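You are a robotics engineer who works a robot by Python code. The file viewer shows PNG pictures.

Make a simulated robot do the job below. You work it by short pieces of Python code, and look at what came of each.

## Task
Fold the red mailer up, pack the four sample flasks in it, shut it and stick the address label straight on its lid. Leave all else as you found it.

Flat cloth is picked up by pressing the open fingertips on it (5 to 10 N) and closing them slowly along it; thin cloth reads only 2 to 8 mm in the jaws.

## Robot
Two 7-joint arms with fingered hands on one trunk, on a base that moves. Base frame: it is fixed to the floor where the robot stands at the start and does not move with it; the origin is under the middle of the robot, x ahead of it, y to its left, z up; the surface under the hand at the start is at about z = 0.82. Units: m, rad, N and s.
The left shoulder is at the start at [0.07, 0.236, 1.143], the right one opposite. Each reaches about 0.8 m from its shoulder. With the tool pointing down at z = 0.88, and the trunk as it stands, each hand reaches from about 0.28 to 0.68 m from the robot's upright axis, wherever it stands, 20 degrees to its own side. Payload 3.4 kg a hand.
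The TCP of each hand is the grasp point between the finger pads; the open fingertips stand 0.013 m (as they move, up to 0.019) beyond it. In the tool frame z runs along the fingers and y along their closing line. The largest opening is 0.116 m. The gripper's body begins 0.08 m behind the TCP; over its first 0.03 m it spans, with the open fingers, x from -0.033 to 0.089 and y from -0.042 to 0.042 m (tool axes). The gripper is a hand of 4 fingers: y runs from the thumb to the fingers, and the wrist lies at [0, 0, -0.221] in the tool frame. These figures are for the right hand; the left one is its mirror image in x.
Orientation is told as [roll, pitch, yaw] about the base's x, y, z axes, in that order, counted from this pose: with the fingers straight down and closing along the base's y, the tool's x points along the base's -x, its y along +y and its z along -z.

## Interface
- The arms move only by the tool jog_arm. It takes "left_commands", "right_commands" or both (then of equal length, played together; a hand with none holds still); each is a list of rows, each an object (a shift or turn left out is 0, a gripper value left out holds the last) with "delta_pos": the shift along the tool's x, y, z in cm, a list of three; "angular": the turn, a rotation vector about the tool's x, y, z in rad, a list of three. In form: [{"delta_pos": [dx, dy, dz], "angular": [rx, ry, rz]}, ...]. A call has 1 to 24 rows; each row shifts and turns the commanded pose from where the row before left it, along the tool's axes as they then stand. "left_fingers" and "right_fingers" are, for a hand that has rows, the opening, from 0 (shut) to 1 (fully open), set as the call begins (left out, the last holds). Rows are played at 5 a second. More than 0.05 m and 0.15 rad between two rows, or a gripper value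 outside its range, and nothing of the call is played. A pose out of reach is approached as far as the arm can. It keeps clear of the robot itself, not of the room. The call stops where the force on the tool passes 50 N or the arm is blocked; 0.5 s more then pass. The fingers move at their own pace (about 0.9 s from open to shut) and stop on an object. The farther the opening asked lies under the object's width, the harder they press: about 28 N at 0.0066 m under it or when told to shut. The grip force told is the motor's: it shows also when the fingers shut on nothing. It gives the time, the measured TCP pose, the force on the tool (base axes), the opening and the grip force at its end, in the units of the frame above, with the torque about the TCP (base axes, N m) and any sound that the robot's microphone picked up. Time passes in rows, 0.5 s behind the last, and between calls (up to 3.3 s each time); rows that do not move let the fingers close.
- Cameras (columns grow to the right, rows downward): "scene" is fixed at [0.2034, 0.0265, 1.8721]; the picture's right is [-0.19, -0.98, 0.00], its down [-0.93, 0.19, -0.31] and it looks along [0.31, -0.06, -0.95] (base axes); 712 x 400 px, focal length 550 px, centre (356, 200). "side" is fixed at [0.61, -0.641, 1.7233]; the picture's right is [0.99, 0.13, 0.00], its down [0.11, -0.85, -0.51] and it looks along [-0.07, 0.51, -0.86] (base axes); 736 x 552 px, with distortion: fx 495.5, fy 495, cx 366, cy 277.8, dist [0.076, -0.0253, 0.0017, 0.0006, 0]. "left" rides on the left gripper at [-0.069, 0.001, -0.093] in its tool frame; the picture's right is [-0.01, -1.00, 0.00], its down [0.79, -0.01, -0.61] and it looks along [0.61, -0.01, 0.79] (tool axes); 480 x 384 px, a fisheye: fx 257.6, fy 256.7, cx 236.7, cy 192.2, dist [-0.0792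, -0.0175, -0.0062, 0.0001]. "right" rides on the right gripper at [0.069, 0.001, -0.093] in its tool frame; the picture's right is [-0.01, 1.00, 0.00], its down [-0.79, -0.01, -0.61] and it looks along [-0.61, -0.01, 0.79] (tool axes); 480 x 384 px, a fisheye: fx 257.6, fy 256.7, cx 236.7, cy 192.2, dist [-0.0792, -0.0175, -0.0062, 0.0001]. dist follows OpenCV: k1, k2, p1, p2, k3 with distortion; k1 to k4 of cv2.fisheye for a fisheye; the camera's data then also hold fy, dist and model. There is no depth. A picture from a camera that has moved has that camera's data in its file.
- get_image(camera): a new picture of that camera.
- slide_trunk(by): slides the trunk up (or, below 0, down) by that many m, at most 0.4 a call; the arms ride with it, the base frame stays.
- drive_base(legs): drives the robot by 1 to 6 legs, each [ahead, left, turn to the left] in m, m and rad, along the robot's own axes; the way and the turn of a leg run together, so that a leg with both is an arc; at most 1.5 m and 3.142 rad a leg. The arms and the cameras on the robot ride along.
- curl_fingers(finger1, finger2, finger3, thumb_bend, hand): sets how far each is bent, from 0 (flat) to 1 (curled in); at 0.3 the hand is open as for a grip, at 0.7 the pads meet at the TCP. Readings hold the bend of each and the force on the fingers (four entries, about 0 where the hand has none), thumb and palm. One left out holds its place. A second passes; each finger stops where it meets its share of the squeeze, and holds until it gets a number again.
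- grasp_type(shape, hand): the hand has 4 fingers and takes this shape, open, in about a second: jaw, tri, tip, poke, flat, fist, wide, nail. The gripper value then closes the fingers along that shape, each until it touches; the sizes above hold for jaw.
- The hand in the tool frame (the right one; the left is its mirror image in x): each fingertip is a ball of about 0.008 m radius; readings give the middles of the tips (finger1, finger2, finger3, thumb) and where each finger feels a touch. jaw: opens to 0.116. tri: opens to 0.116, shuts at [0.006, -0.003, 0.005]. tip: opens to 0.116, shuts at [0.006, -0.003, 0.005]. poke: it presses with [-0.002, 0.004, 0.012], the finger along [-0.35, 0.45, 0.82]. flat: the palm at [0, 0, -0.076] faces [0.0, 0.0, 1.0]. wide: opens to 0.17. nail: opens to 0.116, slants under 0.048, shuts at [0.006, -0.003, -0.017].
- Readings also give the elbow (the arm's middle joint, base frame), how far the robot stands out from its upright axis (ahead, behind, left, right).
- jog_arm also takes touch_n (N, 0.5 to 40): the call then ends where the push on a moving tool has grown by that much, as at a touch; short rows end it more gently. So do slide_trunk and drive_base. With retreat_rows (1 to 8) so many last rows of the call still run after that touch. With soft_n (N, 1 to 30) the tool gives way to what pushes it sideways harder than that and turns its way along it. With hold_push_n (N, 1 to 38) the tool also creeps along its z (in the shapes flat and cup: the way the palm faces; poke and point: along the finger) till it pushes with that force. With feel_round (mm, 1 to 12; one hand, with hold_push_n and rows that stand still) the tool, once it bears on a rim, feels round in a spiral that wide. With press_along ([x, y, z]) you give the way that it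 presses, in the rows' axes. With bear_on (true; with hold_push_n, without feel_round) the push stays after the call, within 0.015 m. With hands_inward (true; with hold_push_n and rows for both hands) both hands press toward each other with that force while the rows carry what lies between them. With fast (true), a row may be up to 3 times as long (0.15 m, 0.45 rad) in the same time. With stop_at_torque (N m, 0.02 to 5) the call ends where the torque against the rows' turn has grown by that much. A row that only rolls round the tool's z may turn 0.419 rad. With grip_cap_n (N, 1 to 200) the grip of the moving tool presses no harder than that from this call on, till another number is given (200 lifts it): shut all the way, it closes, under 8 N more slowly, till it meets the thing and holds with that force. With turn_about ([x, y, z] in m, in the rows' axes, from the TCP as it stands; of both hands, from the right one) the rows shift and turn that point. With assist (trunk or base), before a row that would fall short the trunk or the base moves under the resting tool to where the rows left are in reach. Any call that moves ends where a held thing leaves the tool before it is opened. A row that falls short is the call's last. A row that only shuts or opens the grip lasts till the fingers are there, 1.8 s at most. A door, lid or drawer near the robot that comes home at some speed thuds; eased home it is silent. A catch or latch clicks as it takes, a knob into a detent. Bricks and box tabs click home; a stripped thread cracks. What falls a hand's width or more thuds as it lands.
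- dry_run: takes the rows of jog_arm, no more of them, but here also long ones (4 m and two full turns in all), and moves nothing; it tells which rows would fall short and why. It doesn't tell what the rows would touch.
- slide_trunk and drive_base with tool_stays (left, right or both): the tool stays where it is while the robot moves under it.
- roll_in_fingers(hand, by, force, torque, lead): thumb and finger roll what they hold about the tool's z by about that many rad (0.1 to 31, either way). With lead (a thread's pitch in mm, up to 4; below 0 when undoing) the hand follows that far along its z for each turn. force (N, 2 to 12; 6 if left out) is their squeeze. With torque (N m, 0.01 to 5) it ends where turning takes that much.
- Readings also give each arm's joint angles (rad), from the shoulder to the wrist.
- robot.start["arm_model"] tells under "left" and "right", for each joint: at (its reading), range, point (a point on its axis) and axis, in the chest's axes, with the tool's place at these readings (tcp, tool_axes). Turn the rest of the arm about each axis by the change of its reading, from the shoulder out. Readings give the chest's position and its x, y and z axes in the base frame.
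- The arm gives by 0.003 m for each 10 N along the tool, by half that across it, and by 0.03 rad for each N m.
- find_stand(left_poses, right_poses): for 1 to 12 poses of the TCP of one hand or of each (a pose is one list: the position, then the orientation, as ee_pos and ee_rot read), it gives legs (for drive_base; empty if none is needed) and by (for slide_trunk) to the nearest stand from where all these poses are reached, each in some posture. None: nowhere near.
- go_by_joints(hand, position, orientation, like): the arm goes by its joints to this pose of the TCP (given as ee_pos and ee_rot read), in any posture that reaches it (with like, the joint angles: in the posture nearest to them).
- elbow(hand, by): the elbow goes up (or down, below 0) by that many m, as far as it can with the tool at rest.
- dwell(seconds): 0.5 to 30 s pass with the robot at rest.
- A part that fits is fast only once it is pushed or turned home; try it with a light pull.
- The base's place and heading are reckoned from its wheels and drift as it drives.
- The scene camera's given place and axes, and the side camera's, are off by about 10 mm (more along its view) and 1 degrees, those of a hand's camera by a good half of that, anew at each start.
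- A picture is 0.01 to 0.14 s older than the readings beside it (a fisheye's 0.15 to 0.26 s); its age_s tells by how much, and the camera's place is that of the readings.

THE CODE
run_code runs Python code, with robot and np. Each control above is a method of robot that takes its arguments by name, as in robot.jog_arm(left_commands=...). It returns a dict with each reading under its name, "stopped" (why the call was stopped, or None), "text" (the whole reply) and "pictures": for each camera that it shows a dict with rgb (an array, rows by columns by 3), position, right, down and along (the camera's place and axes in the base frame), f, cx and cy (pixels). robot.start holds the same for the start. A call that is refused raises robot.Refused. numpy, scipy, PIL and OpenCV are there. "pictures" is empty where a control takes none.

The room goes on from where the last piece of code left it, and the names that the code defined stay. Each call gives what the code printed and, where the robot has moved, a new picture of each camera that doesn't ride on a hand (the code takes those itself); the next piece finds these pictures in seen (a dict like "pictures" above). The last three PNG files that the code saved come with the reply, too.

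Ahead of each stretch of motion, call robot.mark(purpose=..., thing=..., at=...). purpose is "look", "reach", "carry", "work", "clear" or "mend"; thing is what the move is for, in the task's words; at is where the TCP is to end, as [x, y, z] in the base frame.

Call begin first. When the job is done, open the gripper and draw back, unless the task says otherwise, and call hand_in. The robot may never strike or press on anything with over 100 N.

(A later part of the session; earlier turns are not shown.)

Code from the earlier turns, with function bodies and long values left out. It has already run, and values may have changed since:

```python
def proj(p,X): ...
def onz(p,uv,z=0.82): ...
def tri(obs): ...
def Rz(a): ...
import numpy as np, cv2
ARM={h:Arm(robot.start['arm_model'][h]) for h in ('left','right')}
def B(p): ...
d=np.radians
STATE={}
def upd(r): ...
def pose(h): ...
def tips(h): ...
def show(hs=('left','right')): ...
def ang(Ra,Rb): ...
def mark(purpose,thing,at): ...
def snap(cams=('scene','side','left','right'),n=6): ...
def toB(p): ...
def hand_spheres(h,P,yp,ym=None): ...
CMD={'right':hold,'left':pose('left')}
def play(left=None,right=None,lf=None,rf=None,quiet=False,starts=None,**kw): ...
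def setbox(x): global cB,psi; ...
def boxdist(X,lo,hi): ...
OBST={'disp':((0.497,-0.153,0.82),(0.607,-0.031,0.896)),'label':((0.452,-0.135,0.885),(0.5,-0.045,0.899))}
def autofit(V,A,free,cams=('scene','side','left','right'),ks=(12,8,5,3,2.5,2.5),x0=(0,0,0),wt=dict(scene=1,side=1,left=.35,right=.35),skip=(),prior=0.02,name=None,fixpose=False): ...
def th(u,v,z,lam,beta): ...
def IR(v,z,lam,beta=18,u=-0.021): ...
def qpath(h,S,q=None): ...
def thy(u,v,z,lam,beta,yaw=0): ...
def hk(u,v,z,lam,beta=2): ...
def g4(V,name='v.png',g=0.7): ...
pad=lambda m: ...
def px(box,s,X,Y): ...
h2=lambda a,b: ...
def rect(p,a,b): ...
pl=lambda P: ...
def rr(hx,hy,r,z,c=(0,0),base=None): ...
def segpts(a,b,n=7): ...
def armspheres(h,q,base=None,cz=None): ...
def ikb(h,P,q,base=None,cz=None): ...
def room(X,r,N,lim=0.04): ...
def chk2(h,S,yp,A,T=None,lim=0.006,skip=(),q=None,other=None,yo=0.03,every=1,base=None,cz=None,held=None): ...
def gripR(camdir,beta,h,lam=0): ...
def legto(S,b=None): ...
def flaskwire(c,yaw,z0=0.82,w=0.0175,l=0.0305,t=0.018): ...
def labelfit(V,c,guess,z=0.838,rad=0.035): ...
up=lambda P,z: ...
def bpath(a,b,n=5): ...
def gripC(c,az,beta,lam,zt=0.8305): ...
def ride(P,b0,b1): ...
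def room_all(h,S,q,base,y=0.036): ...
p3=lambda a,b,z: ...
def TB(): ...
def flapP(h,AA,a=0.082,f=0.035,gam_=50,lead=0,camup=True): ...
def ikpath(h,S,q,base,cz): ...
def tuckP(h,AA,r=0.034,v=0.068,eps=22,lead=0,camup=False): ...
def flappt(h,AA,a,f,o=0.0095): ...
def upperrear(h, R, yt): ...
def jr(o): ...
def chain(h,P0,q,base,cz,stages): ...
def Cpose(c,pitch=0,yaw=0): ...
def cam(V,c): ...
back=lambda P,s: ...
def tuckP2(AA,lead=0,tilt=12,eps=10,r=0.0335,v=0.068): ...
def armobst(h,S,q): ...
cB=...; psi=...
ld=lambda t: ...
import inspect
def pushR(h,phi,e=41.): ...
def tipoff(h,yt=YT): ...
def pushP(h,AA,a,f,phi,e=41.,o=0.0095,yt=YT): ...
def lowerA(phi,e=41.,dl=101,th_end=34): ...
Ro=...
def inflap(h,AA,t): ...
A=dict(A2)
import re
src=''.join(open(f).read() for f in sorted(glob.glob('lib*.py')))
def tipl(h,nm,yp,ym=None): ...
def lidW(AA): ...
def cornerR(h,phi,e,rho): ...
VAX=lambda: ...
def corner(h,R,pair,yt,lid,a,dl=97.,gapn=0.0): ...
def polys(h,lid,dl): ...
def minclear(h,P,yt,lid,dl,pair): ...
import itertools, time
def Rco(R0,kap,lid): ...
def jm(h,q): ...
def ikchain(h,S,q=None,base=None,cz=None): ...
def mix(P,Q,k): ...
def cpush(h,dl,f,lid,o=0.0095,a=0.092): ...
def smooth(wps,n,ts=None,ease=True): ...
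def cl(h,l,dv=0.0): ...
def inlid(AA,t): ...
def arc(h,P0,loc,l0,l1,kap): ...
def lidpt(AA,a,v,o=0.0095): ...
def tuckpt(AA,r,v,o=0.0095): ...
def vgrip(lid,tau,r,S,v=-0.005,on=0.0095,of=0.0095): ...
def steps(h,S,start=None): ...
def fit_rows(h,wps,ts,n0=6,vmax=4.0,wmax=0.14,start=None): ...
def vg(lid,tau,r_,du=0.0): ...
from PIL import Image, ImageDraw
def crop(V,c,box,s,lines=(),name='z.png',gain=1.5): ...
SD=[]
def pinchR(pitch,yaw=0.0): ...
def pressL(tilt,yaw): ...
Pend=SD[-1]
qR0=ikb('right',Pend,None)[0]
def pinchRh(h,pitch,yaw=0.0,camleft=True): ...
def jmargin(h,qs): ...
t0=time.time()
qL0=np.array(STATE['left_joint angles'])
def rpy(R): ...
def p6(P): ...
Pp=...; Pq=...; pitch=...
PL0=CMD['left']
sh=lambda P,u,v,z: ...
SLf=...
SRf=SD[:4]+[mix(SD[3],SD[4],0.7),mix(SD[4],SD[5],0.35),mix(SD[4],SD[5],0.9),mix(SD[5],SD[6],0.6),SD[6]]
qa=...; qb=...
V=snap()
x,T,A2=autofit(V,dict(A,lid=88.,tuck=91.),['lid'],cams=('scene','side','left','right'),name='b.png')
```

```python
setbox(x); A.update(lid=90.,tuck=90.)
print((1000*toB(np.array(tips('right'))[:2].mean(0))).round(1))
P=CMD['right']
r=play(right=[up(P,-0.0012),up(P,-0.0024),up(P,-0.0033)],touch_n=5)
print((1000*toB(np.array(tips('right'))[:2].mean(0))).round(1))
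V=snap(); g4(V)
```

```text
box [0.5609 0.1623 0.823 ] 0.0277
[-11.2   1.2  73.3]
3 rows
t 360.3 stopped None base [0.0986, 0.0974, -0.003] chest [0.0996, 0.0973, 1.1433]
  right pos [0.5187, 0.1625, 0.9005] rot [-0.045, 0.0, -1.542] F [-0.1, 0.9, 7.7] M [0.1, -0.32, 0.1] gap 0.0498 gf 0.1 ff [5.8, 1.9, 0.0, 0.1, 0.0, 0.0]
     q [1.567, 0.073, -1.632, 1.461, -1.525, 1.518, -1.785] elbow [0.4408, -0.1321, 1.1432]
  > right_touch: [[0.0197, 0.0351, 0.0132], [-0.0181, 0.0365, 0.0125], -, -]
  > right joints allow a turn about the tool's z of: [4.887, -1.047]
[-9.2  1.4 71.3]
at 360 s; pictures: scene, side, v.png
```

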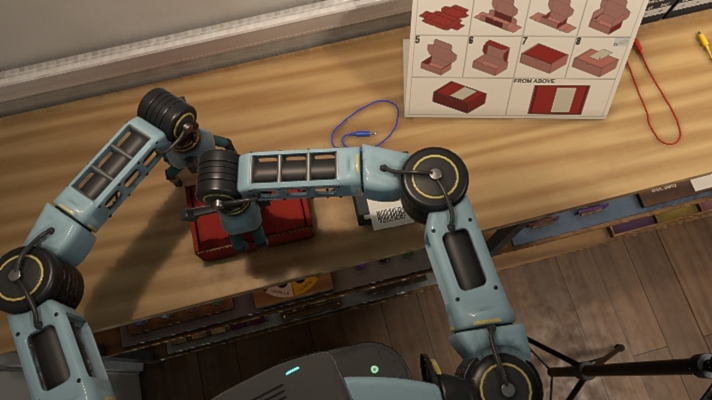

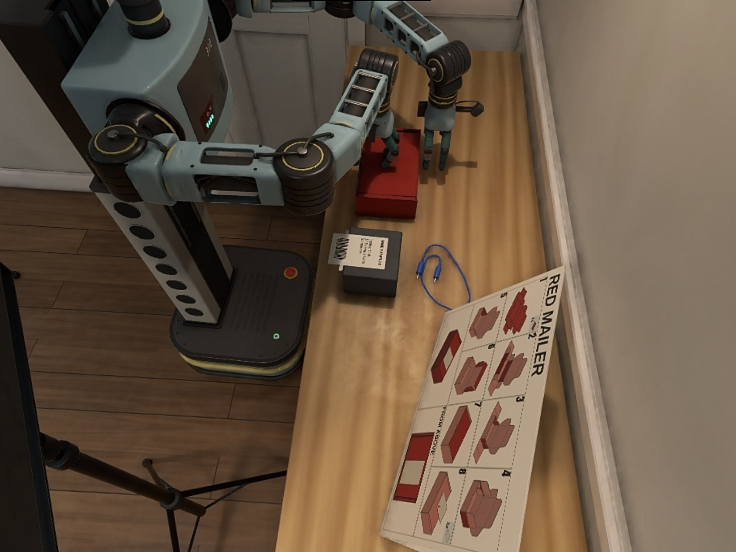

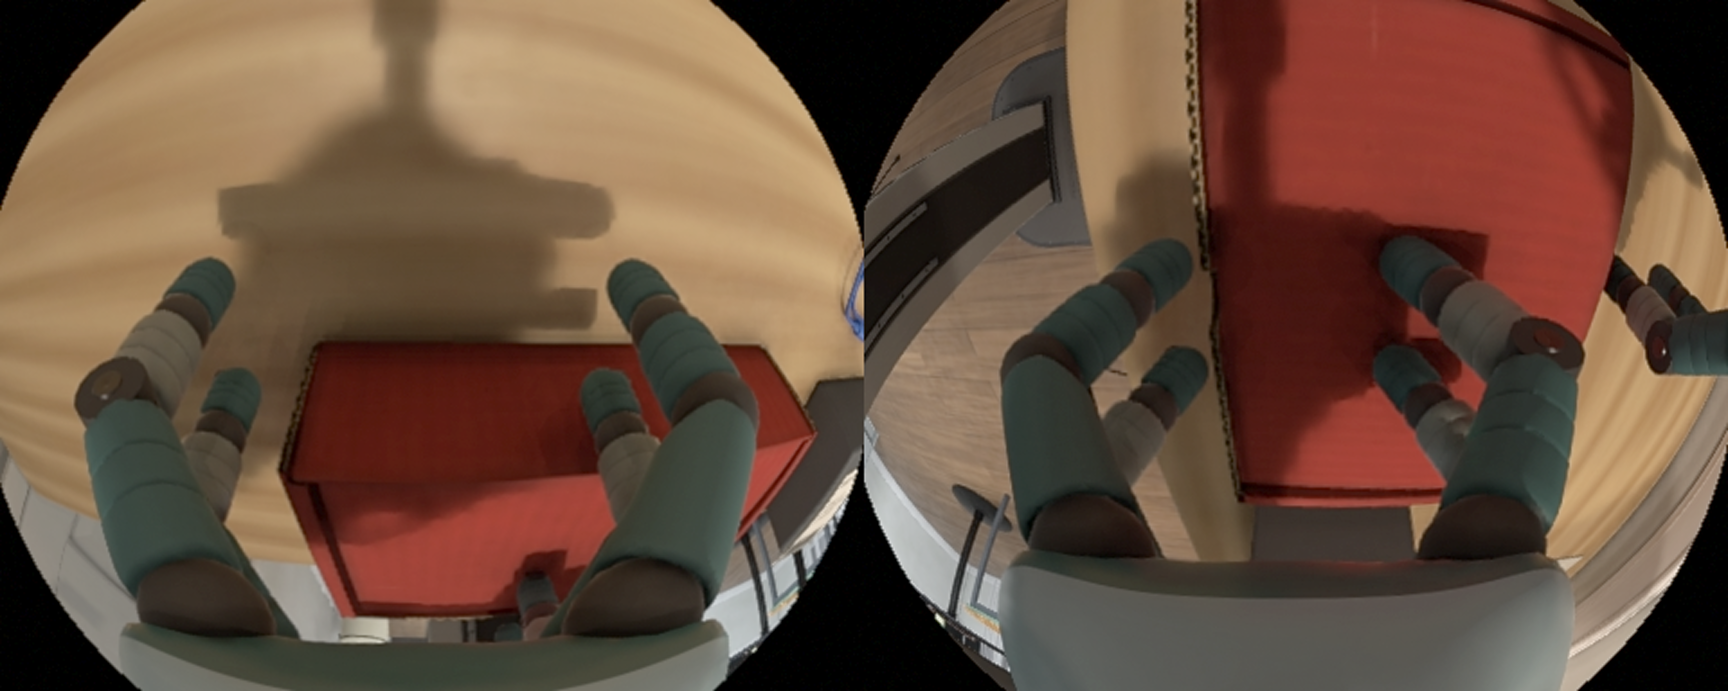

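```python
t0=time.time()
for camleft in (False,):
 for pitch in (12,20):
  Pp=(np.array([0.478,-0.095,0.897]),pinchRh('right',pitch,0,camleft)); Pq=(B([-0.045,0,0.088]),pinchRh('right',pitch,psi,camleft))
  for base in ((0.0986,0.097,0),(0.0986,0.097,-0.2),(0.05,0.097,0),(0.05,0.04,0),(0.0,0.097,0),(0.0,0.04,0)):
    for cz in (1.145,1.22,1.29):
        q0=np.array([1.0,0.8,-1.2,2.2,0.2,-1.3,-1.2])
        S=[back(Pp,0.03),Pp,up(Pp,0.03),mix(up(Pp,0.03),up(Pq,0.03),0.5),Pq,back(Pq,0.04)]
        q=ikb('right',S[0],q0,base,cz)[0]; q=ikb('right',S[0],q,base,cz)[0]
        qs,em,rm=ikchain('right',S[:3],q,base,cz); q2,em2,rm2=ikchain('right',S[3:],qs[-1],base,cz)
        el=ikb('right',Pp,qs[1],base,cz)[2]
        print(pitch,base,cz,'pick e %.0f room %.0f'%(1000*em,1000*rm),qs[1].round(2),el.round(2),'| place e %.0f'%(1000*em2),q2[1].round(2))
print(time.time()-t0)
```

```text
12 (0.0986, 0.097, 0) 1.145 pick e 26 room 95 [ 0.71  1.17 -1.85  2.5  -0.93 -1.51 -1.31] [ 0.25 -0.38  1.04] | place e 0 [ 0.73  0.13 -1.66  1.95 -0.65 -1.79 -1.66]
12 (0.0986, 0.097, 0) 1.22 pick e 0 room 93 [ 0.55  1.07 -1.8   2.27 -1.01 -1.46 -1.19] [ 0.24 -0.36  1.08] | place e 0 [ 0.57  0.14 -1.66  1.74 -0.8  -1.63 -1.54]
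12 (0.0986, 0.097, 0) 1.29 pick e 0 room 107 [ 0.47  0.93 -1.8   1.99 -1.08 -1.43 -1.05] [ 0.24 -0.34  1.12] | place e 0 [ 0.48  0.1  -1.68  1.49 -0.89 -1.51 -1.37]
12 (0.0986, 0.097, -0.2) 1.145 pick e 6 room 34 [ 0.75  1.01 -1.75  2.44 -0.78 -1.34 -1.44] [ 0.18 -0.38  1.02] | place e 0 [ 0.72 -0.02 -1.68  1.82 -0.64 -1.63 -1.7 ]
12 (0.0986, 0.097, -0.2) 1.22 pick e 0 room 41 [ 0.63  0.92 -1.77  2.19 -0.94 -1.28 -1.29] [ 0.18 -0.36  1.06] | place e 0 [ 0.57 -0.   -1.7   1.62 -0.79 -1.48 -1.56]
12 (0.0986, 0.097, -0.2) 1.29 pick e 0 room 55 [ 0.54  0.8  -1.78  1.92 -1.06 -1.25 -1.13] [ 0.18 -0.34  1.11] | place e 0 [ 0.47 -0.04 -1.72  1.36 -0.91 -1.36 -1.39]
12 (0.05, 0.097, 0) 1.145 pick e 7 room 57 [ 0.74  1.16 -1.7   2.45 -0.75 -1.39 -1.34] [ 0.21 -0.38  1.04] | place e 0 [ 0.81  0.15 -1.6   1.85 -0.56 -1.68 -1.62]
12 (0.05, 0.097, 0) 1.22 pick e 0 room 66 [ 0.62  1.04 -1.72  2.19 -0.9  -1.36 -1.2 ] [ 0.21 -0.36  1.09] | place e 0 [ 0.66  0.14 -1.62  1.65 -0.71 -1.54 -1.5 ]
12 (0.05, 0.097, 0) 1.29 pick e 0 room 82 [ 0.53  0.91 -1.73  1.92 -0.99 -1.33 -1.05] [ 0.21 -0.34  1.12] | place e 0 [ 0.56  0.08 -1.64  1.39 -0.82 -1.42 -1.34]
12 (0.05, 0.04, 0) 1.145 pick e 0 room 87 [ 0.8   0.91 -1.74  2.39 -0.69 -1.56 -1.43] [ 0.25 -0.39  1.01] | place e 0 [ 0.83 -0.06 -1.62  1.64 -0.53 -1.68 -1.6 ]
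12 (0.05, 0.04, 0) 1.22 pick e 0 room 86 [ 0.67  0.83 -1.78  2.14 -0.83 -1.49 -1.28] [ 0.24 -0.38  1.06] | place e 0 [ 0.69 -0.08 -1.66  1.43 -0.66 -1.54 -1.47]
12 (0.05, 0.04, 0) 1.29 pick e 0 room 91 [ 0.58  0.73 -1.78  1.87 -0.92 -1.43 -1.13] [ 0.23 -0.36  1.1 ] | place e 0 [ 0.58 -0.14 -1.68  1.15 -0.77 -1.42 -1.31]
12 (0.0, 0.097, 0) 1.145 pick e 0 room 29 [ 0.79  1.11 -1.6   2.32 -0.62 -1.28 -1.36] [ 0.17 -0.37  1.04] | place e 0 [ 0.87  0.15 -1.56  1.73 -0.48 -1.55 -1.59]
12 (0.0, 0.097, 0) 1.22 pick e 0 room 42 [ 0.68  0.99 -1.65  2.09 -0.79 -1.25 -1.2 ] [ 0.17 -0.35  1.08] | place e 0 [ 0.74  0.11 -1.59  1.53 -0.63 -1.43 -1.47]
12 (0.0, 0.097, 0) 1.29 pick e 0 room 57 [ 0.59  0.86 -1.67  1.82 -0.92 -1.22 -1.05] [ 0.18 -0.33  1.12] | place e 0 [ 0.64  0.04 -1.61  1.26 -0.75 -1.31 -1.31]
12 (0.0, 0.04, 0) 1.145 pick e 0 room 56 [ 0.85  0.88 -1.66  2.27 -0.58 -1.45 -1.42] [ 0.21 -0.39  1.01] | place e 0 [ 0.91 -0.06 -1.59  1.51 -0.45 -1.55 -1.56]
12 (0.0, 0.04, 0) 1.22 pick e 0 room 57 [ 0.73  0.8  -1.71  2.03 -0.73 -1.38 -1.28] [ 0.21 -0.37  1.06] | place e 0 [ 0.77 -0.1  -1.63  1.29 -0.59 -1.43 -1.43]
12 (0.0, 0.04, 0) 1.29 pick e 0 room 58 [ 0.64  0.69 -1.72  1.77 -0.85 -1.32 -1.13] [ 0.2  -0.35  1.1 ] | place e 0 [ 0.66 -0.19 -1.65  0.98 -0.72 -1.29 -1.26]
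20 (0.0986, 0.097, 0) 1.145 pick e 44 room 110 [ 0.77  1.13 -1.85  2.5  -0.77 -1.52 -1.34] [ 0.26 -0.37  1.04] | place e 0 [ 0.81  0.12 -1.63  1.99 -0.43 -1.84 -1.65]
20 (0.0986, 0.097, 0) 1.22 pick e 0 room 88 [ 0.58  1.12 -1.76  2.37 -0.82 -1.4  -1.27] [ 0.24 -0.37  1.1 ] | place e 0 [ 0.62  0.15 -1.63  1.82 -0.61 -1.66 -1.59]
20 (0.0986, 0.097, 0) 1.29 pick e 0 room 102 [ 0.5   0.99 -1.77  2.1  -0.91 -1.36 -1.14] [ 0.24 -0.35  1.14] | place e 0 [ 0.52  0.12 -1.66  1.59 -0.71 -1.52 -1.45]
20 (0.0986, 0.097, -0.2) 1.145 pick e 22 room 52 [ 0.83  1.02 -1.72  2.5  -0.53 -1.35 -1.53] [ 0.19 -0.38  1.03] | place e 0 [ 0.82 -0.04 -1.66  1.87 -0.4  -1.7  -1.7 ]
20 (0.0986, 0.097, -0.2) 1.22 pick e 0 room 39 [ 0.68  0.95 -1.74  2.28 -0.72 -1.26 -1.4 ] [ 0.19 -0.37  1.07] | place e 0 [ 0.64 -0.01 -1.68  1.69 -0.58 -1.53 -1.63]
20 (0.0986, 0.097, -0.2) 1.29 pick e 0 room 51 [ 0.59  0.84 -1.76  2.02 -0.86 -1.2  -1.25] [ 0.19 -0.35  1.12] | place e 0 [ 0.53 -0.03 -1.71  1.46 -0.7  -1.38 -1.49]
20 (0.05, 0.097, 0) 1.145 pick e 23 room 70 [ 0.86  1.18 -1.71  2.5  -0.51 -1.37 -1.4 ] [ 0.21 -0.38  1.06] | place e 0 [ 0.93  0.14 -1.61  1.9  -0.3  -1.73 -1.59]
20 (0.05, 0.097, 0) 1.22 pick e 0 room 62 [ 0.66  1.09 -1.68  2.28 -0.69 -1.31 -1.29] [ 0.21 -0.37  1.1 ] | place e 0 [ 0.71  0.14 -1.6   1.72 -0.51 -1.56 -1.56]
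20 (0.05, 0.097, 0) 1.29 pick e 0 room 76 [ 0.57  0.96 -1.71  2.03 -0.81 -1.26 -1.15] [ 0.21 -0.35  1.14] | place e 0 [ 0.61  0.1  -1.63  1.49 -0.62 -1.43 -1.43]
20 (0.05, 0.04, 0) 1.145 pick e 8 room 95 [ 0.84  0.93 -1.69  2.45 -0.47 -1.56 -1.49] [ 0.26 -0.4   1.02] | place e 0 [ 0.9  -0.06 -1.59  1.68 -0.32 -1.71 -1.62]
20 (0.05, 0.04, 0) 1.22 pick e 0 room 85 [ 0.72  0.86 -1.74  2.23 -0.63 -1.46 -1.36] [ 0.24 -0.38  1.07] | place e 0 [ 0.75 -0.07 -1.63  1.5  -0.47 -1.57 -1.53]
20 (0.05, 0.04, 0) 1.29 pick e 0 room 89 [ 0.62  0.77 -1.76  1.98 -0.74 -1.38 -1.22] [ 0.24 -0.36  1.11] | place e 0 [ 0.63 -0.11 -1.66  1.26 -0.58 -1.42 -1.4 ]
20 (0.0, 0.097, 0) 1.145 pick e 0 room 29 [ 0.84  1.13 -1.55  2.38 -0.37 -1.26 -1.46] [ 0.17 -0.37  1.05] | place e 0 [ 0.94  0.15 -1.53  1.77 -0.27 -1.58 -1.63]
20 (0.0, 0.097, 0) 1.22 pick e 0 room 39 [ 0.73  1.03 -1.62  2.16 -0.57 -1.21 -1.32] [ 0.18 -0.36  1.1 ] | place e 0 [ 0.8   0.13 -1.57  1.59 -0.42 -1.45 -1.54]
20 (0.0, 0.097, 0) 1.29 pick e 0 room 53 [ 0.63  0.91 -1.65  1.92 -0.72 -1.16 -1.17] [ 0.18 -0.34  1.14] | place e 0 [ 0.69  0.07 -1.6   1.36 -0.55 -1.31 -1.41]
20 (0.0, 0.04, 0) 1.145 pick e 0 room 56 [ 0.9   0.9  -1.61  2.32 -0.35 -1.44 -1.5 ] [ 0.22 -0.39  1.03] | place e 0 [ 0.98 -0.06 -1.56  1.55 -0.24 -1.58 -1.6 ]
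20 (0.0, 0.04, 0) 1.22 pick e 0 room 57 [ 0.78  0.83 -1.67  2.11 -0.53 -1.35 -1.37] [ 0.21 -0.38  1.07] | place e 0 [ 0.83 -0.09 -1.6   1.36 -0.39 -1.44 -1.51]
20 (0.0, 0.04, 0) 1.29 pick e 0 room 58 [ 0.68  0.73 -1.7   1.87 -0.66 -1.27 -1.23] [ 0.2  -0.36  1.11] | place e 0 [ 0.71 -0.16 -1.63  1.1  -0.52 -1.3  -1.37]
3.929245948791504
at 360 s; pictures: none, as the robot has not moved
```

```python
CZ=STATE['chest position'][2]+0.10; BASE=(0.0986,0.0965,-0.003)
def fkP(h,q,base=BASE,cz=CZ):
    o=ARM[h].fk(q); Cx=Rz(base[2]); c0=np.array([base[0],base[1]+0.002,cz]); return (Cx@o[0]+c0,Cx@o[1])
qa=np.array(STATE['right_joint angles']); print(fkP('right',qa)[0],pose('right')[0])
Ppre=(np.array([0.432,-0.095,0.915]),pinchRh('right',14,0,False))
qb=ikb('right',Ppre,np.array([0.5,1.05,-1.8,2.2,-1.0,-1.45,-1.15]),BASE,CZ)[0]; print(qb.round(2))
XL,rL,NL=armspheres('left',np.array(STATE['left_joint angles']),BASE,CZ); XH,rH,_=hand_spheres('left',up(CMD['left'],0.1),0.056); XL=np.vstack([XL,XH]); rL=np.r_[rL,rH]
OB=dict(OBST,box=(cB+[-0.072,-0.112,0],cB+[0.072,0.112,0.066]),table=((0.40,-1,0.3),(1,1,0.82)))
def scan(qs,yt=0.03):
    for q in qs:
        P=fkP('right',q); X,r_,N=hand_spheres('right',P,yt); Xa,ra,Na=armspheres('right',q,BASE,CZ); X=np.vstack([X,Xa]); r_=np.r_[r_,ra]; N=np.r_[N,Na]
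        o=' '.join('%s %.0f'%(k,1000*(boxdist(X,*b)-r_).min()) for k,b in OB.items())
        print(P[0].round(3),P[1][:,2].round(2),o,'left %.0f'%(1000*(np.linalg.norm(X[:,None]-XL[None],axis=2)-r_[:,None]-rL[None]).min()),room(X,r_,N),'xmin %.2f'%(X[:-13,0]-r_[:-13]).min())
scan([qa+(qb-qa)*k for k in np.linspace(0,1,13)])
```

```text
[0.51478208 0.16176659 1.0020238 ] [0.5187 0.1625 0.9005]
[ 0.46  1.09 -1.85  2.32 -1.1  -1.53 -1.2 ]
[0.515 0.162 1.002] [-0.04 -0.   -1.  ] disp 193 label 204 box 99 table 168 left 32  xmin 0.46
[0.497 0.189 0.97 ] [-0.12  0.24 -0.96] disp 203 label 217 box 60 table 129 left 45  xmin 0.44
[0.478 0.214 0.951] [-0.17  0.46 -0.87] disp 191 label 201 box 35 table 104 left 73  xmin 0.42
[0.464 0.232 0.944] [-0.18  0.65 -0.74] disp 180 label 181 box 22 table 90 left 83  xmin 0.41
[0.455 0.242 0.944] [-0.13  0.81 -0.57] disp 140 label 144 box 24 table 86 left 87  xmin 0.40
[0.454 0.242 0.949] [-0.02  0.91 -0.41] disp 105 label 105 box 26 table 87 left 97  xmin 0.40
[0.46  0.228 0.954] [ 0.13  0.96 -0.27] disp 83 label 72 box 26 table 87 left 118  xmin 0.37
[0.469 0.202 0.956] [ 0.32  0.93 -0.16] disp 79 label 54 box 28 table 82 left 134  xmin 0.34
[0.478 0.162 0.953] [ 0.52  0.85 -0.1 ] disp 95 label 58 box 19 table 75 left 133  xmin 0.30
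[0.483 0.11  0.945] [ 0.71  0.7  -0.09] disp 63 label 59 box 13 table 68 left 148  xmin 0.27
[0.479 0.047 0.933] [ 0.86  0.5  -0.12] disp 47 label 36 box 14 table 59 left 185  xmin 0.23
[ 0.462 -0.022  0.922] [ 0.95  0.26 -0.18] disp 22 label -7 box 55 table 51 left 237  xmin 0.19
[ 0.432 -0.095  0.915] [ 0.97  0.   -0.24] disp 59 label 14 box 132 table 51 left 309  xmin 0.16
at 360 s; pictures: none, as the robot has not moved
```

```python
for tgt,pitch in (((0.44,-0.09,0.96),10),((0.44,-0.09,0.98),8),((0.45,-0.07,0.99),5)):
  for dz in (0.10,0.12):
    CZ=STATE['chest position'][2]+dz
    Ppre=(np.array(tgt),pinchRh('right',pitch,0,False))
    qb,e_=ikb('right',Ppre,np.array([0.5,1.05,-1.8,2.2,-1.0,-1.45,-1.15]),BASE,CZ)[:2]
    m={k:9 for k in OB}
    for k_ in np.linspace(0,1,41):
        q=qa+(qb-qa)*k_; P=fkP('right',q,BASE,CZ); X,r_,N=hand_spheres('right',P,0.033)
        for k,b in OB.items(): m[k]=min(m[k],(boxdist(X,*b)-r_).min())
    print(tgt,pitch,dz,'e %.0f'%(1000*e_),qb.round(2),{k:round(1000*v) for k,v in m.items()},'wrist',(Ppre[0]-0.221*Ppre[1][:,2]).round(3))
```

```text
(0.44, -0.09, 0.96) 10 0.1 e 0 [ 0.49  1.12 -1.84  2.43 -1.13 -1.56 -1.28] {'disp': 37, 'label': 20, 'box': 28, 'table': 89} wrist [ 0.222 -0.09   0.998]
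(0.44, -0.09, 0.96) 10 0.12 e 0 [ 0.47  1.08 -1.84  2.36 -1.14 -1.55 -1.23] {'disp': 36, 'label': 20, 'box': 43, 'table': 89} wrist [ 0.222 -0.09   0.998]
(0.44, -0.09, 0.98) 8 0.1 e 0 [ 0.5   1.14 -1.84  2.48 -1.16 -1.57 -1.3 ] {'disp': 54, 'label': 36, 'box': 30, 'table': 98} wrist [ 0.221 -0.09   1.011]
(0.44, -0.09, 0.98) 8 0.12 e 0 [ 0.48  1.11 -1.84  2.4  -1.17 -1.57 -1.26] {'disp': 54, 'label': 36, 'box': 45, 'table': 107} wrist [ 0.221 -0.09   1.011]
(0.45, -0.07, 0.99) 5 0.1 e 0 [ 0.51  1.04 -1.82  2.45 -1.17 -1.61 -1.36] {'disp': 63, 'label': 45, 'box': 36, 'table': 104} wrist [ 0.23  -0.07   1.009]
(0.45, -0.07, 0.99) 5 0.12 e 0 [ 0.5   1.02 -1.82  2.37 -1.18 -1.61 -1.31] {'disp': 62, 'label': 44, 'box': 51, 'table': 114} wrist [ 0.23  -0.07   1.009]
at 360 s; pictures: none, as the robot has not moved
```

```python
mark('clear','lid of the mailer',CMD['right'][0]+[0,0,0.12])
r=upd(robot.slide_trunk(by=0.12)); show()
for h in CMD: CMD[h]=pose(h)
V=snap(); g4(V)
x,T,A2=autofit(V,A,[],cams=('scene','side','left','right'),name='b.png')
```

```text
t 362.3 stopped None base [0.0986, 0.0973, -0.003] chest [0.1011, 0.0954, 1.2602]
  left pos [0.6622, 0.2348, 0.9941] rot [-0.001, 0.0, 0.033] F [0.1, -0.4, -0.3] M [0.0, 0.0, 0.02] gap 0.0954 gf 0.0 ff [0.0, 0.1, 0.1, 0.0, 0.1, 0.1]
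     q [1.494, 0.459, -1.592, 1.244, -1.621, 1.492, -0.752] elbow [0.4227, 0.4313, 1.2411]
  right pos [0.5184, 0.1618, 1.016] rot [-0.058, -0.003, -1.544] F [-0.3, 0.0, 0.1] M [0.04, -0.02, -0.03] gap 0.0496 gf 0.0 ff [0.0, 0.0, 0.0, 0.1, 0.0, 0.0]
     q [1.58, 0.068, -1.648, 1.452, -1.501, 1.508, -1.789] elbow [0.4418, -0.1284, 1.26]
pose [-0.0015 -0.0003  0.0097] {} n 1172 med 0.66
at 362 s; pictures: scene, side, v.png, b.png, h_b.png
```

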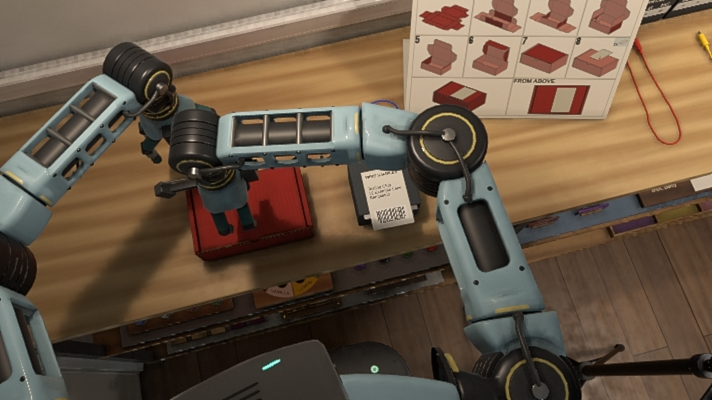

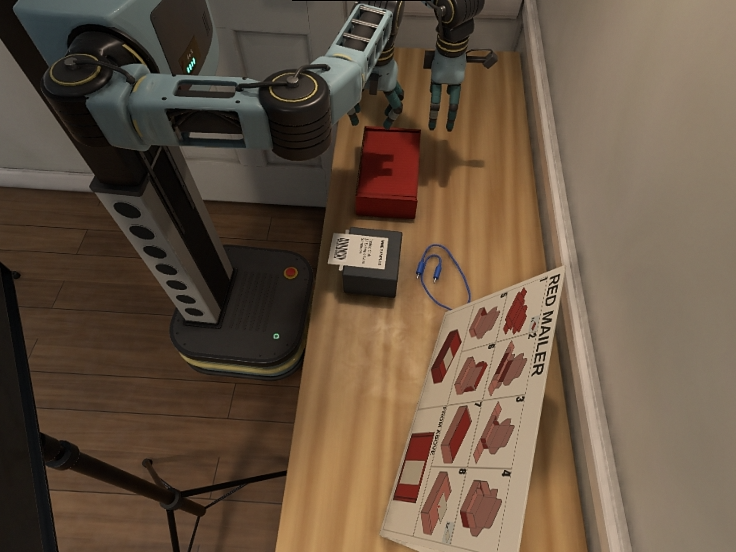

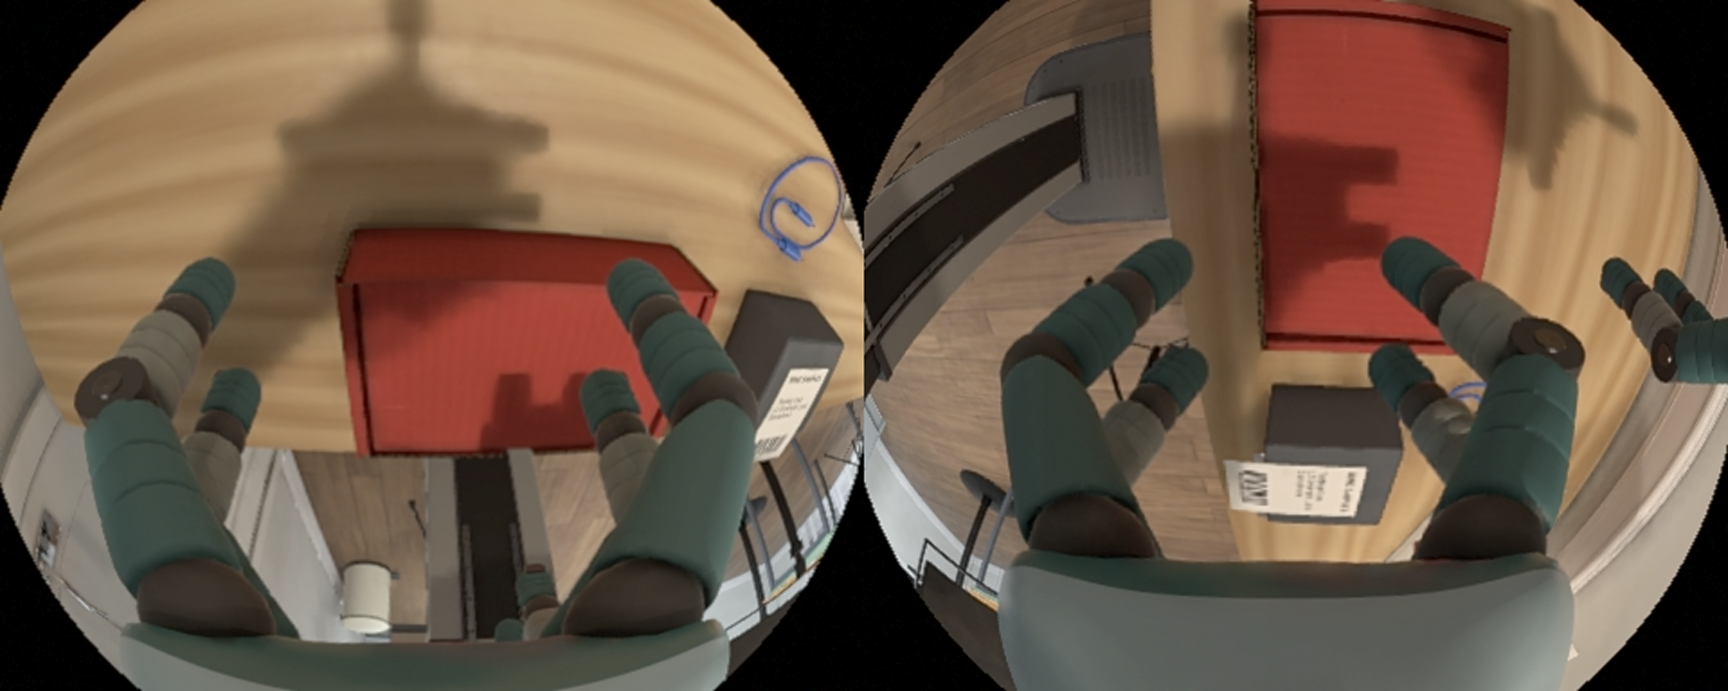

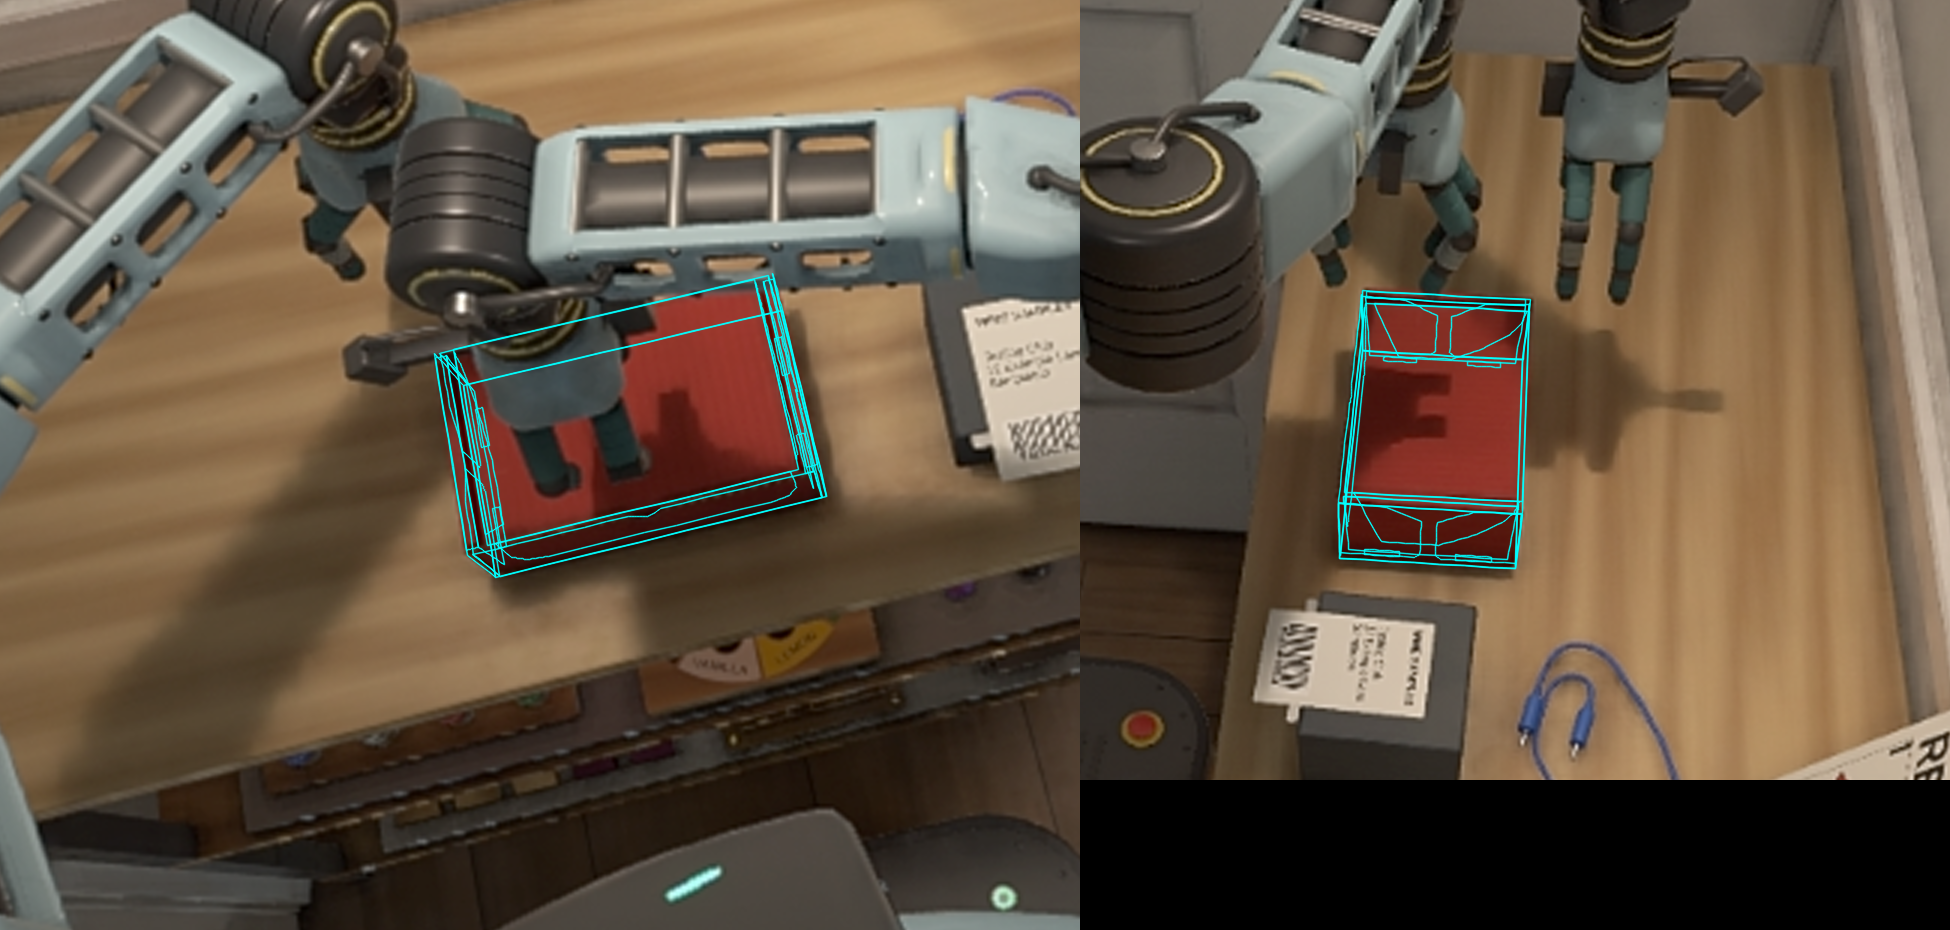

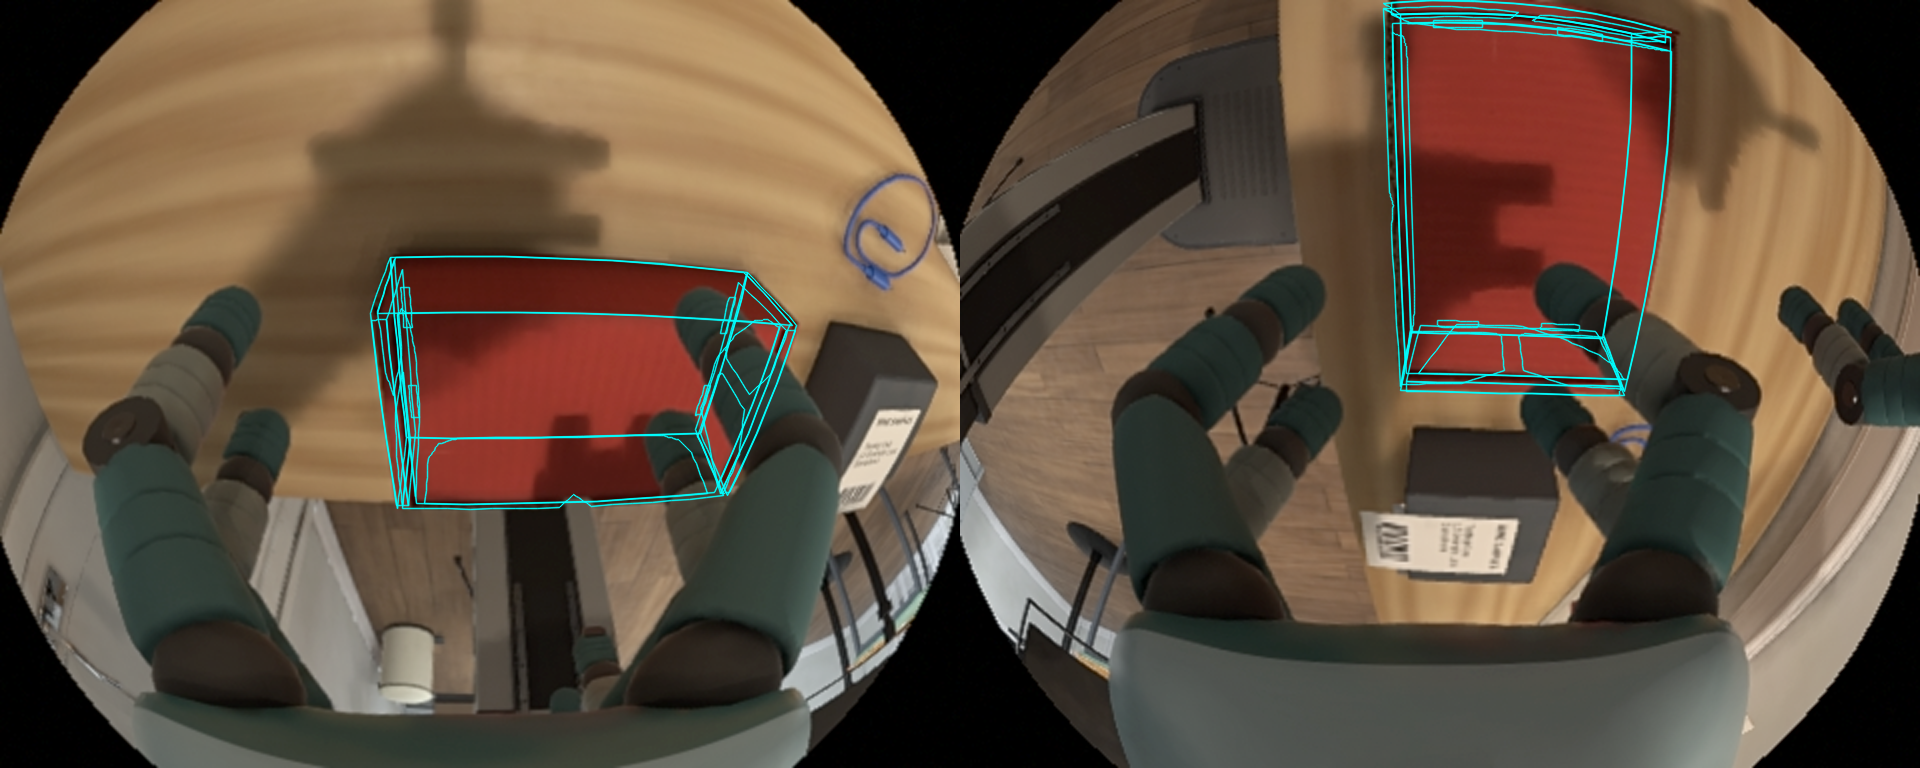

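```python
setbox(x*0.7); V0=V
def grid(V,c,box,s,gain=1.0,step=10):
    im=Image.fromarray(np.clip(V[c]['rgb'].astype(float)*gain,0,255).astype(np.uint8)).crop(box); im=im.resize((im.width*s,im.height*s),Image.BICUBIC); dr=ImageDraw.Draw(im)
    for gx in range((box[0]//step+1)*step,box[2],step): X=(gx-box[0]+0.5)*s; dr.line([(X,0),(X,8)],fill='yellow'); dr.text((X+2,8),str(gx),fill='yellow')
    for gy in range((box[1]//step+1)*step,box[3],step): Y=(gy-box[1]+0.5)*s; dr.line([(0,Y),(8,Y)],fill='yellow'); dr.text((10,Y-5),str(gy),fill='yellow')
    return im
def row(ims,name='z.png'):
    im=Image.new('RGB',(sum(i.width for i in ims),max(i.height for i in ims))); x_=0
    for i in ims: im.paste(i,(x_,0)); x_+=i.width
    im.save(name)
row([grid(V,'scene',(345,155,430,240),8),grid(V,'side',(322,222,410,302),8),grid(V,'right',(190,235,305,300),5)])
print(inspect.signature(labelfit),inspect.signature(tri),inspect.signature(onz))
m=list(re.finditer(r'^def labelfit\(.*?(?=^\S)',src+'\nX',re.S|re.M)); print(m[-1].group(0) if m else 'no src')
m=list(re.finditer(r'^def tri\(.*?(?=^\S)',src+'\nX',re.S|re.M)); print(m[-1].group(0) if m else 'no src')
m=list(re.finditer(r'^def onz\(.*?(?=^\S)',src+'\nX',re.S|re.M)); print(m[-1].group(0) if m else 'no src')
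```

```text
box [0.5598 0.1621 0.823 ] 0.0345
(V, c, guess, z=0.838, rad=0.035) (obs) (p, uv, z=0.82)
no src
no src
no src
at 362 s; pictures: z.png
```

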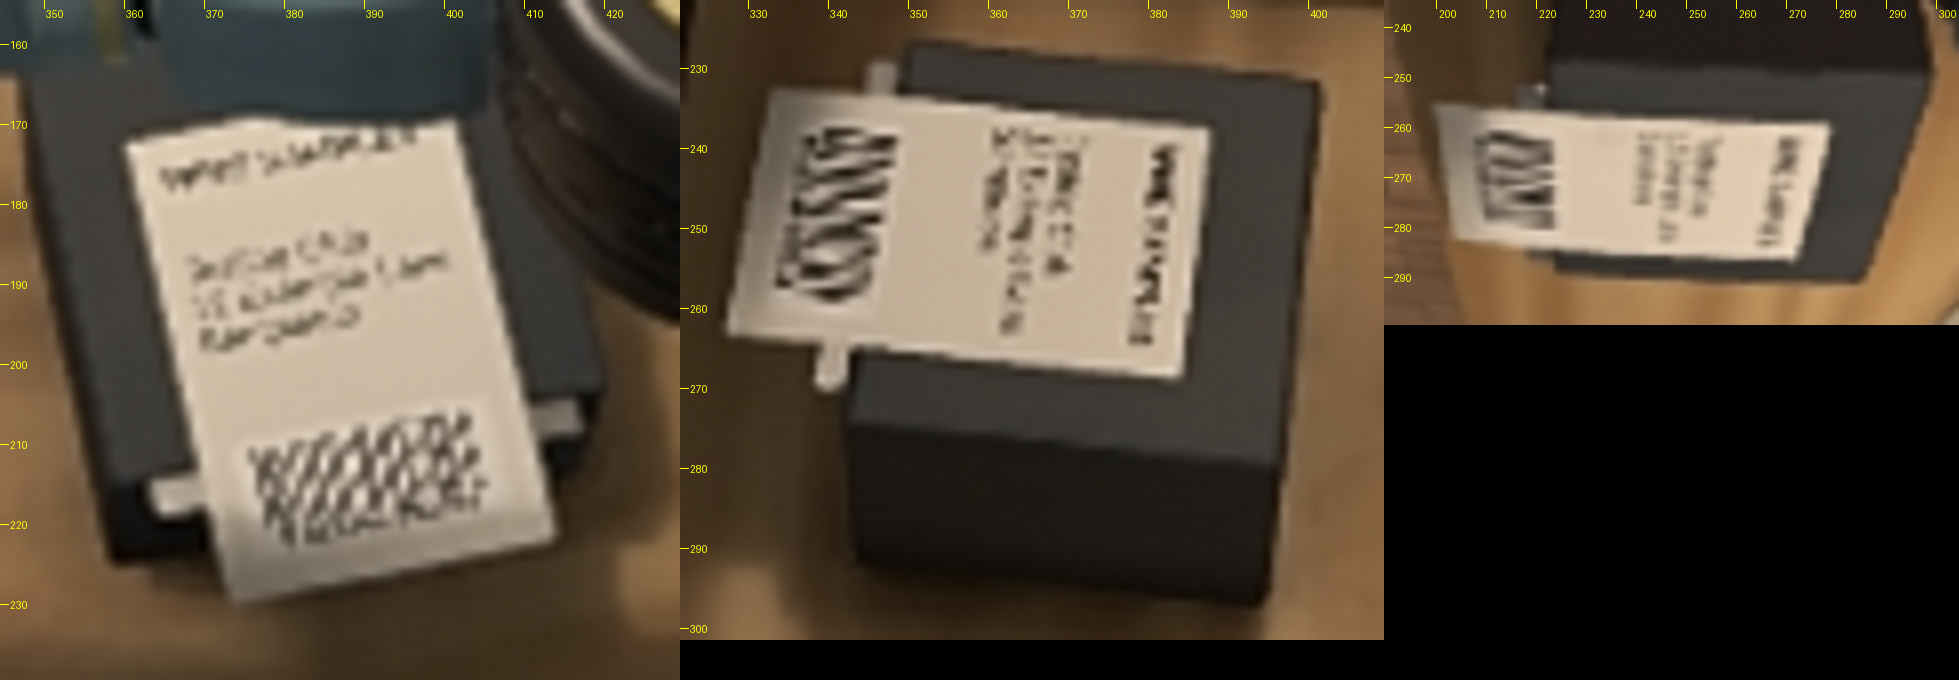

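```python
obs={'NL':{'scene':(373.6,230.0),'side':(333.1,232.4),'right':(199.5,255.1)},'NR':{'scene':(414.1,222.0),'side':(327.25,263.4),'right':(203.7,282.1)},
'FL':{'scene':(360.0,172.4),'side':(388.0,237.6),'right':(279.1,259.1)},'FR':{'side':(384.25,268.75),'right':(271.9,286.9)},'barL':{'scene':(363.8,216.9),'side':(347.0,229.3)},'barR':{'scene':(417.3,206.4),'side':(340.3,270.3)}}
from scipy.optimize import least_squares
def tri2(V,o,x0=(0.5,-0.09,0.9)):
    f=lambda X:np.concatenate([np.ravel(proj(cam(V,c),np.array([X])))-np.array(uv) for c,uv in o.items()])
    s=least_squares(f,x0,x_scale=0.001); return s.x,s.fun
LP={}
for k,o in obs.items():
    X,res=tri2(V,o); LP[k]=X; X2=tri2(V,{c:uv for c,uv in o.items() if c!='right'})[0] if len(o)>2 else None
    print(k,X.round(4),res.round(1),None if X2 is None else X2.round(4),[np.round(onz(cam(V,c),uv,0.8955),4).tolist() for c,uv in o.items()])
print(np.linalg.norm(LP['NL']-LP['FL']),np.linalg.norm(LP['NR']-LP['FR']),np.linalg.norm(LP['NL']-LP['NR']),np.linalg.norm(LP['FL']-LP['FR']))
for a_,b_ in (('NL','FL'),('NR','FR')): v_=LP[b_]-LP[a_]; print(np.arctan2(v_[1],v_[0]))
for a_,b_ in (('NR','NL'),('FR','FL'),('barR','barL')): v_=LP[b_]-LP[a_]; print(np.arctan2(-v_[0],v_[1]))
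```

```text
NL [ 0.4644 -0.0567  0.8948] [-0.6 -0.6  0.3  0.8 -0.8  0.1] [ 0.4631 -0.057   0.8971] [[0.4628, -0.0575, 0.8955], [0.4637, -0.0553, 0.8955], [0.4658, -0.0553, 0.8955]]
NR [ 0.464  -0.1327  0.8947] [-0.6 -0.8  0.3  0.7 -1.1  0.1] [ 0.4626 -0.1327  0.8965] [[0.462, -0.1333, 0.8955], [0.4634, -0.1316, 0.8955], [0.4661, -0.1308, 0.8955]]
FL [ 0.5791 -0.0559  0.8948] [-0.7 -0.4  0.8  0.5 -0.9  0.2] [ 0.5773 -0.0568  0.8973] [[0.5778, -0.057, 0.8955], [0.5774, -0.0554, 0.8955], [0.5802, -0.0546, 0.8955]]
FR [ 0.5788 -0.1317  0.8971] [ 0.9 -0.  -0.7 -0. ] None [[0.577, -0.131, 0.8955], [0.5804, -0.1344, 0.8955]]
barL [ 0.4909 -0.0452  0.8965] [-0.1 -0.1 -0.2  0.1] None [[0.4909, -0.0454, 0.8955], [0.4911, -0.0442, 0.8955]]
barR [ 0.4905 -0.1457  0.8964] [-0.3 -0.4 -0.5  0.2] None [[0.4899, -0.1463, 0.8955], [0.4914, -0.1445, 0.8955]]
0.11467563938486006 0.11480246503402357 0.07598346540089923 0.07583706817766296
0.006522467078455623
0.008087492812859122
-0.005492733134264701
-0.0041718879016335135
-0.0038287652889517107
at 362 s; pictures: none, as the robot has not moved
```

```python
CZ=STATE['chest position'][2]; qa=np.array(STATE['right_joint angles'])
Ppre=(np.array([0.437,-0.092,0.972]),pinchRh('right',8,0,False))
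qb,e_=ikb('right',Ppre,np.array([0.5,1.05,-1.8,2.2,-1.0,-1.45,-1.15]))[:2]; print(qb.round(2),e_)
m={k:9 for k in OB}
for k_ in np.linspace(0,1,41):
    P=fkP('right',qa+(qb-qa)*k_,BASE,CZ); X,r_,N=hand_spheres('right',P,0.033)
    for k,b in OB.items(): m[k]=min(m[k],(boxdist(X,*b)-r_).min())
print({k:round(1000*v) for k,v in m.items()}); assert min(m.values())>0.02
mark('reach','address label',Ppre[0])
r=upd(robot.go_by_joints(hand='right',position=[float(v) for v in Ppre[0]],orientation=[float(v) for v in rpy(Ppre[1])],like=[float(v) for v in qb])); show()
CMD['right']=pose('right'); print(ang(CMD['right'][1],Ppre[1]))
V=snap(); g4(V)
```

```text
[ 0.47  1.1  -1.85  2.39 -1.2  -1.59 -1.25] 0.0001163247745126937
{'disp': 48, 'label': 31, 'box': 38, 'table': 100}
t 366.4 stopped None base [0.0986, 0.0973, -0.003] chest [0.0992, 0.0944, 1.2618]
  left pos [0.661, 0.2314, 0.9938] rot [-0.001, -0.002, 0.033] F [-0.4, -0.6, 0.4] M [-0.05, 0.02, 0.01] gap 0.0954 gf 0.0 ff [0.0, 0.0, 0.0, 0.0, 0.0, 0.0]
     q [1.491, 0.454, -1.593, 1.236, -1.621, 1.489, -0.757] elbow [0.4217, 0.4266, 1.2405]
  right pos [0.4367, -0.0931, 0.9711] rot [-1.429, 0.001, 1.571] F [0.6, 0.3, -0.2] M [0.0, -0.02, 0.0] gap 0.0499 gf 0.1 ff [0.0, 0.1, 0.0, 0.1, 0.0, 0.0]
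     q [0.412, 1.101, -1.801, 2.384, -1.211, -1.566, -1.255] elbow [0.2231, -0.3742, 1.1259]
0.0023978912385270927
at 366 s; pictures: scene, side, v.png
```

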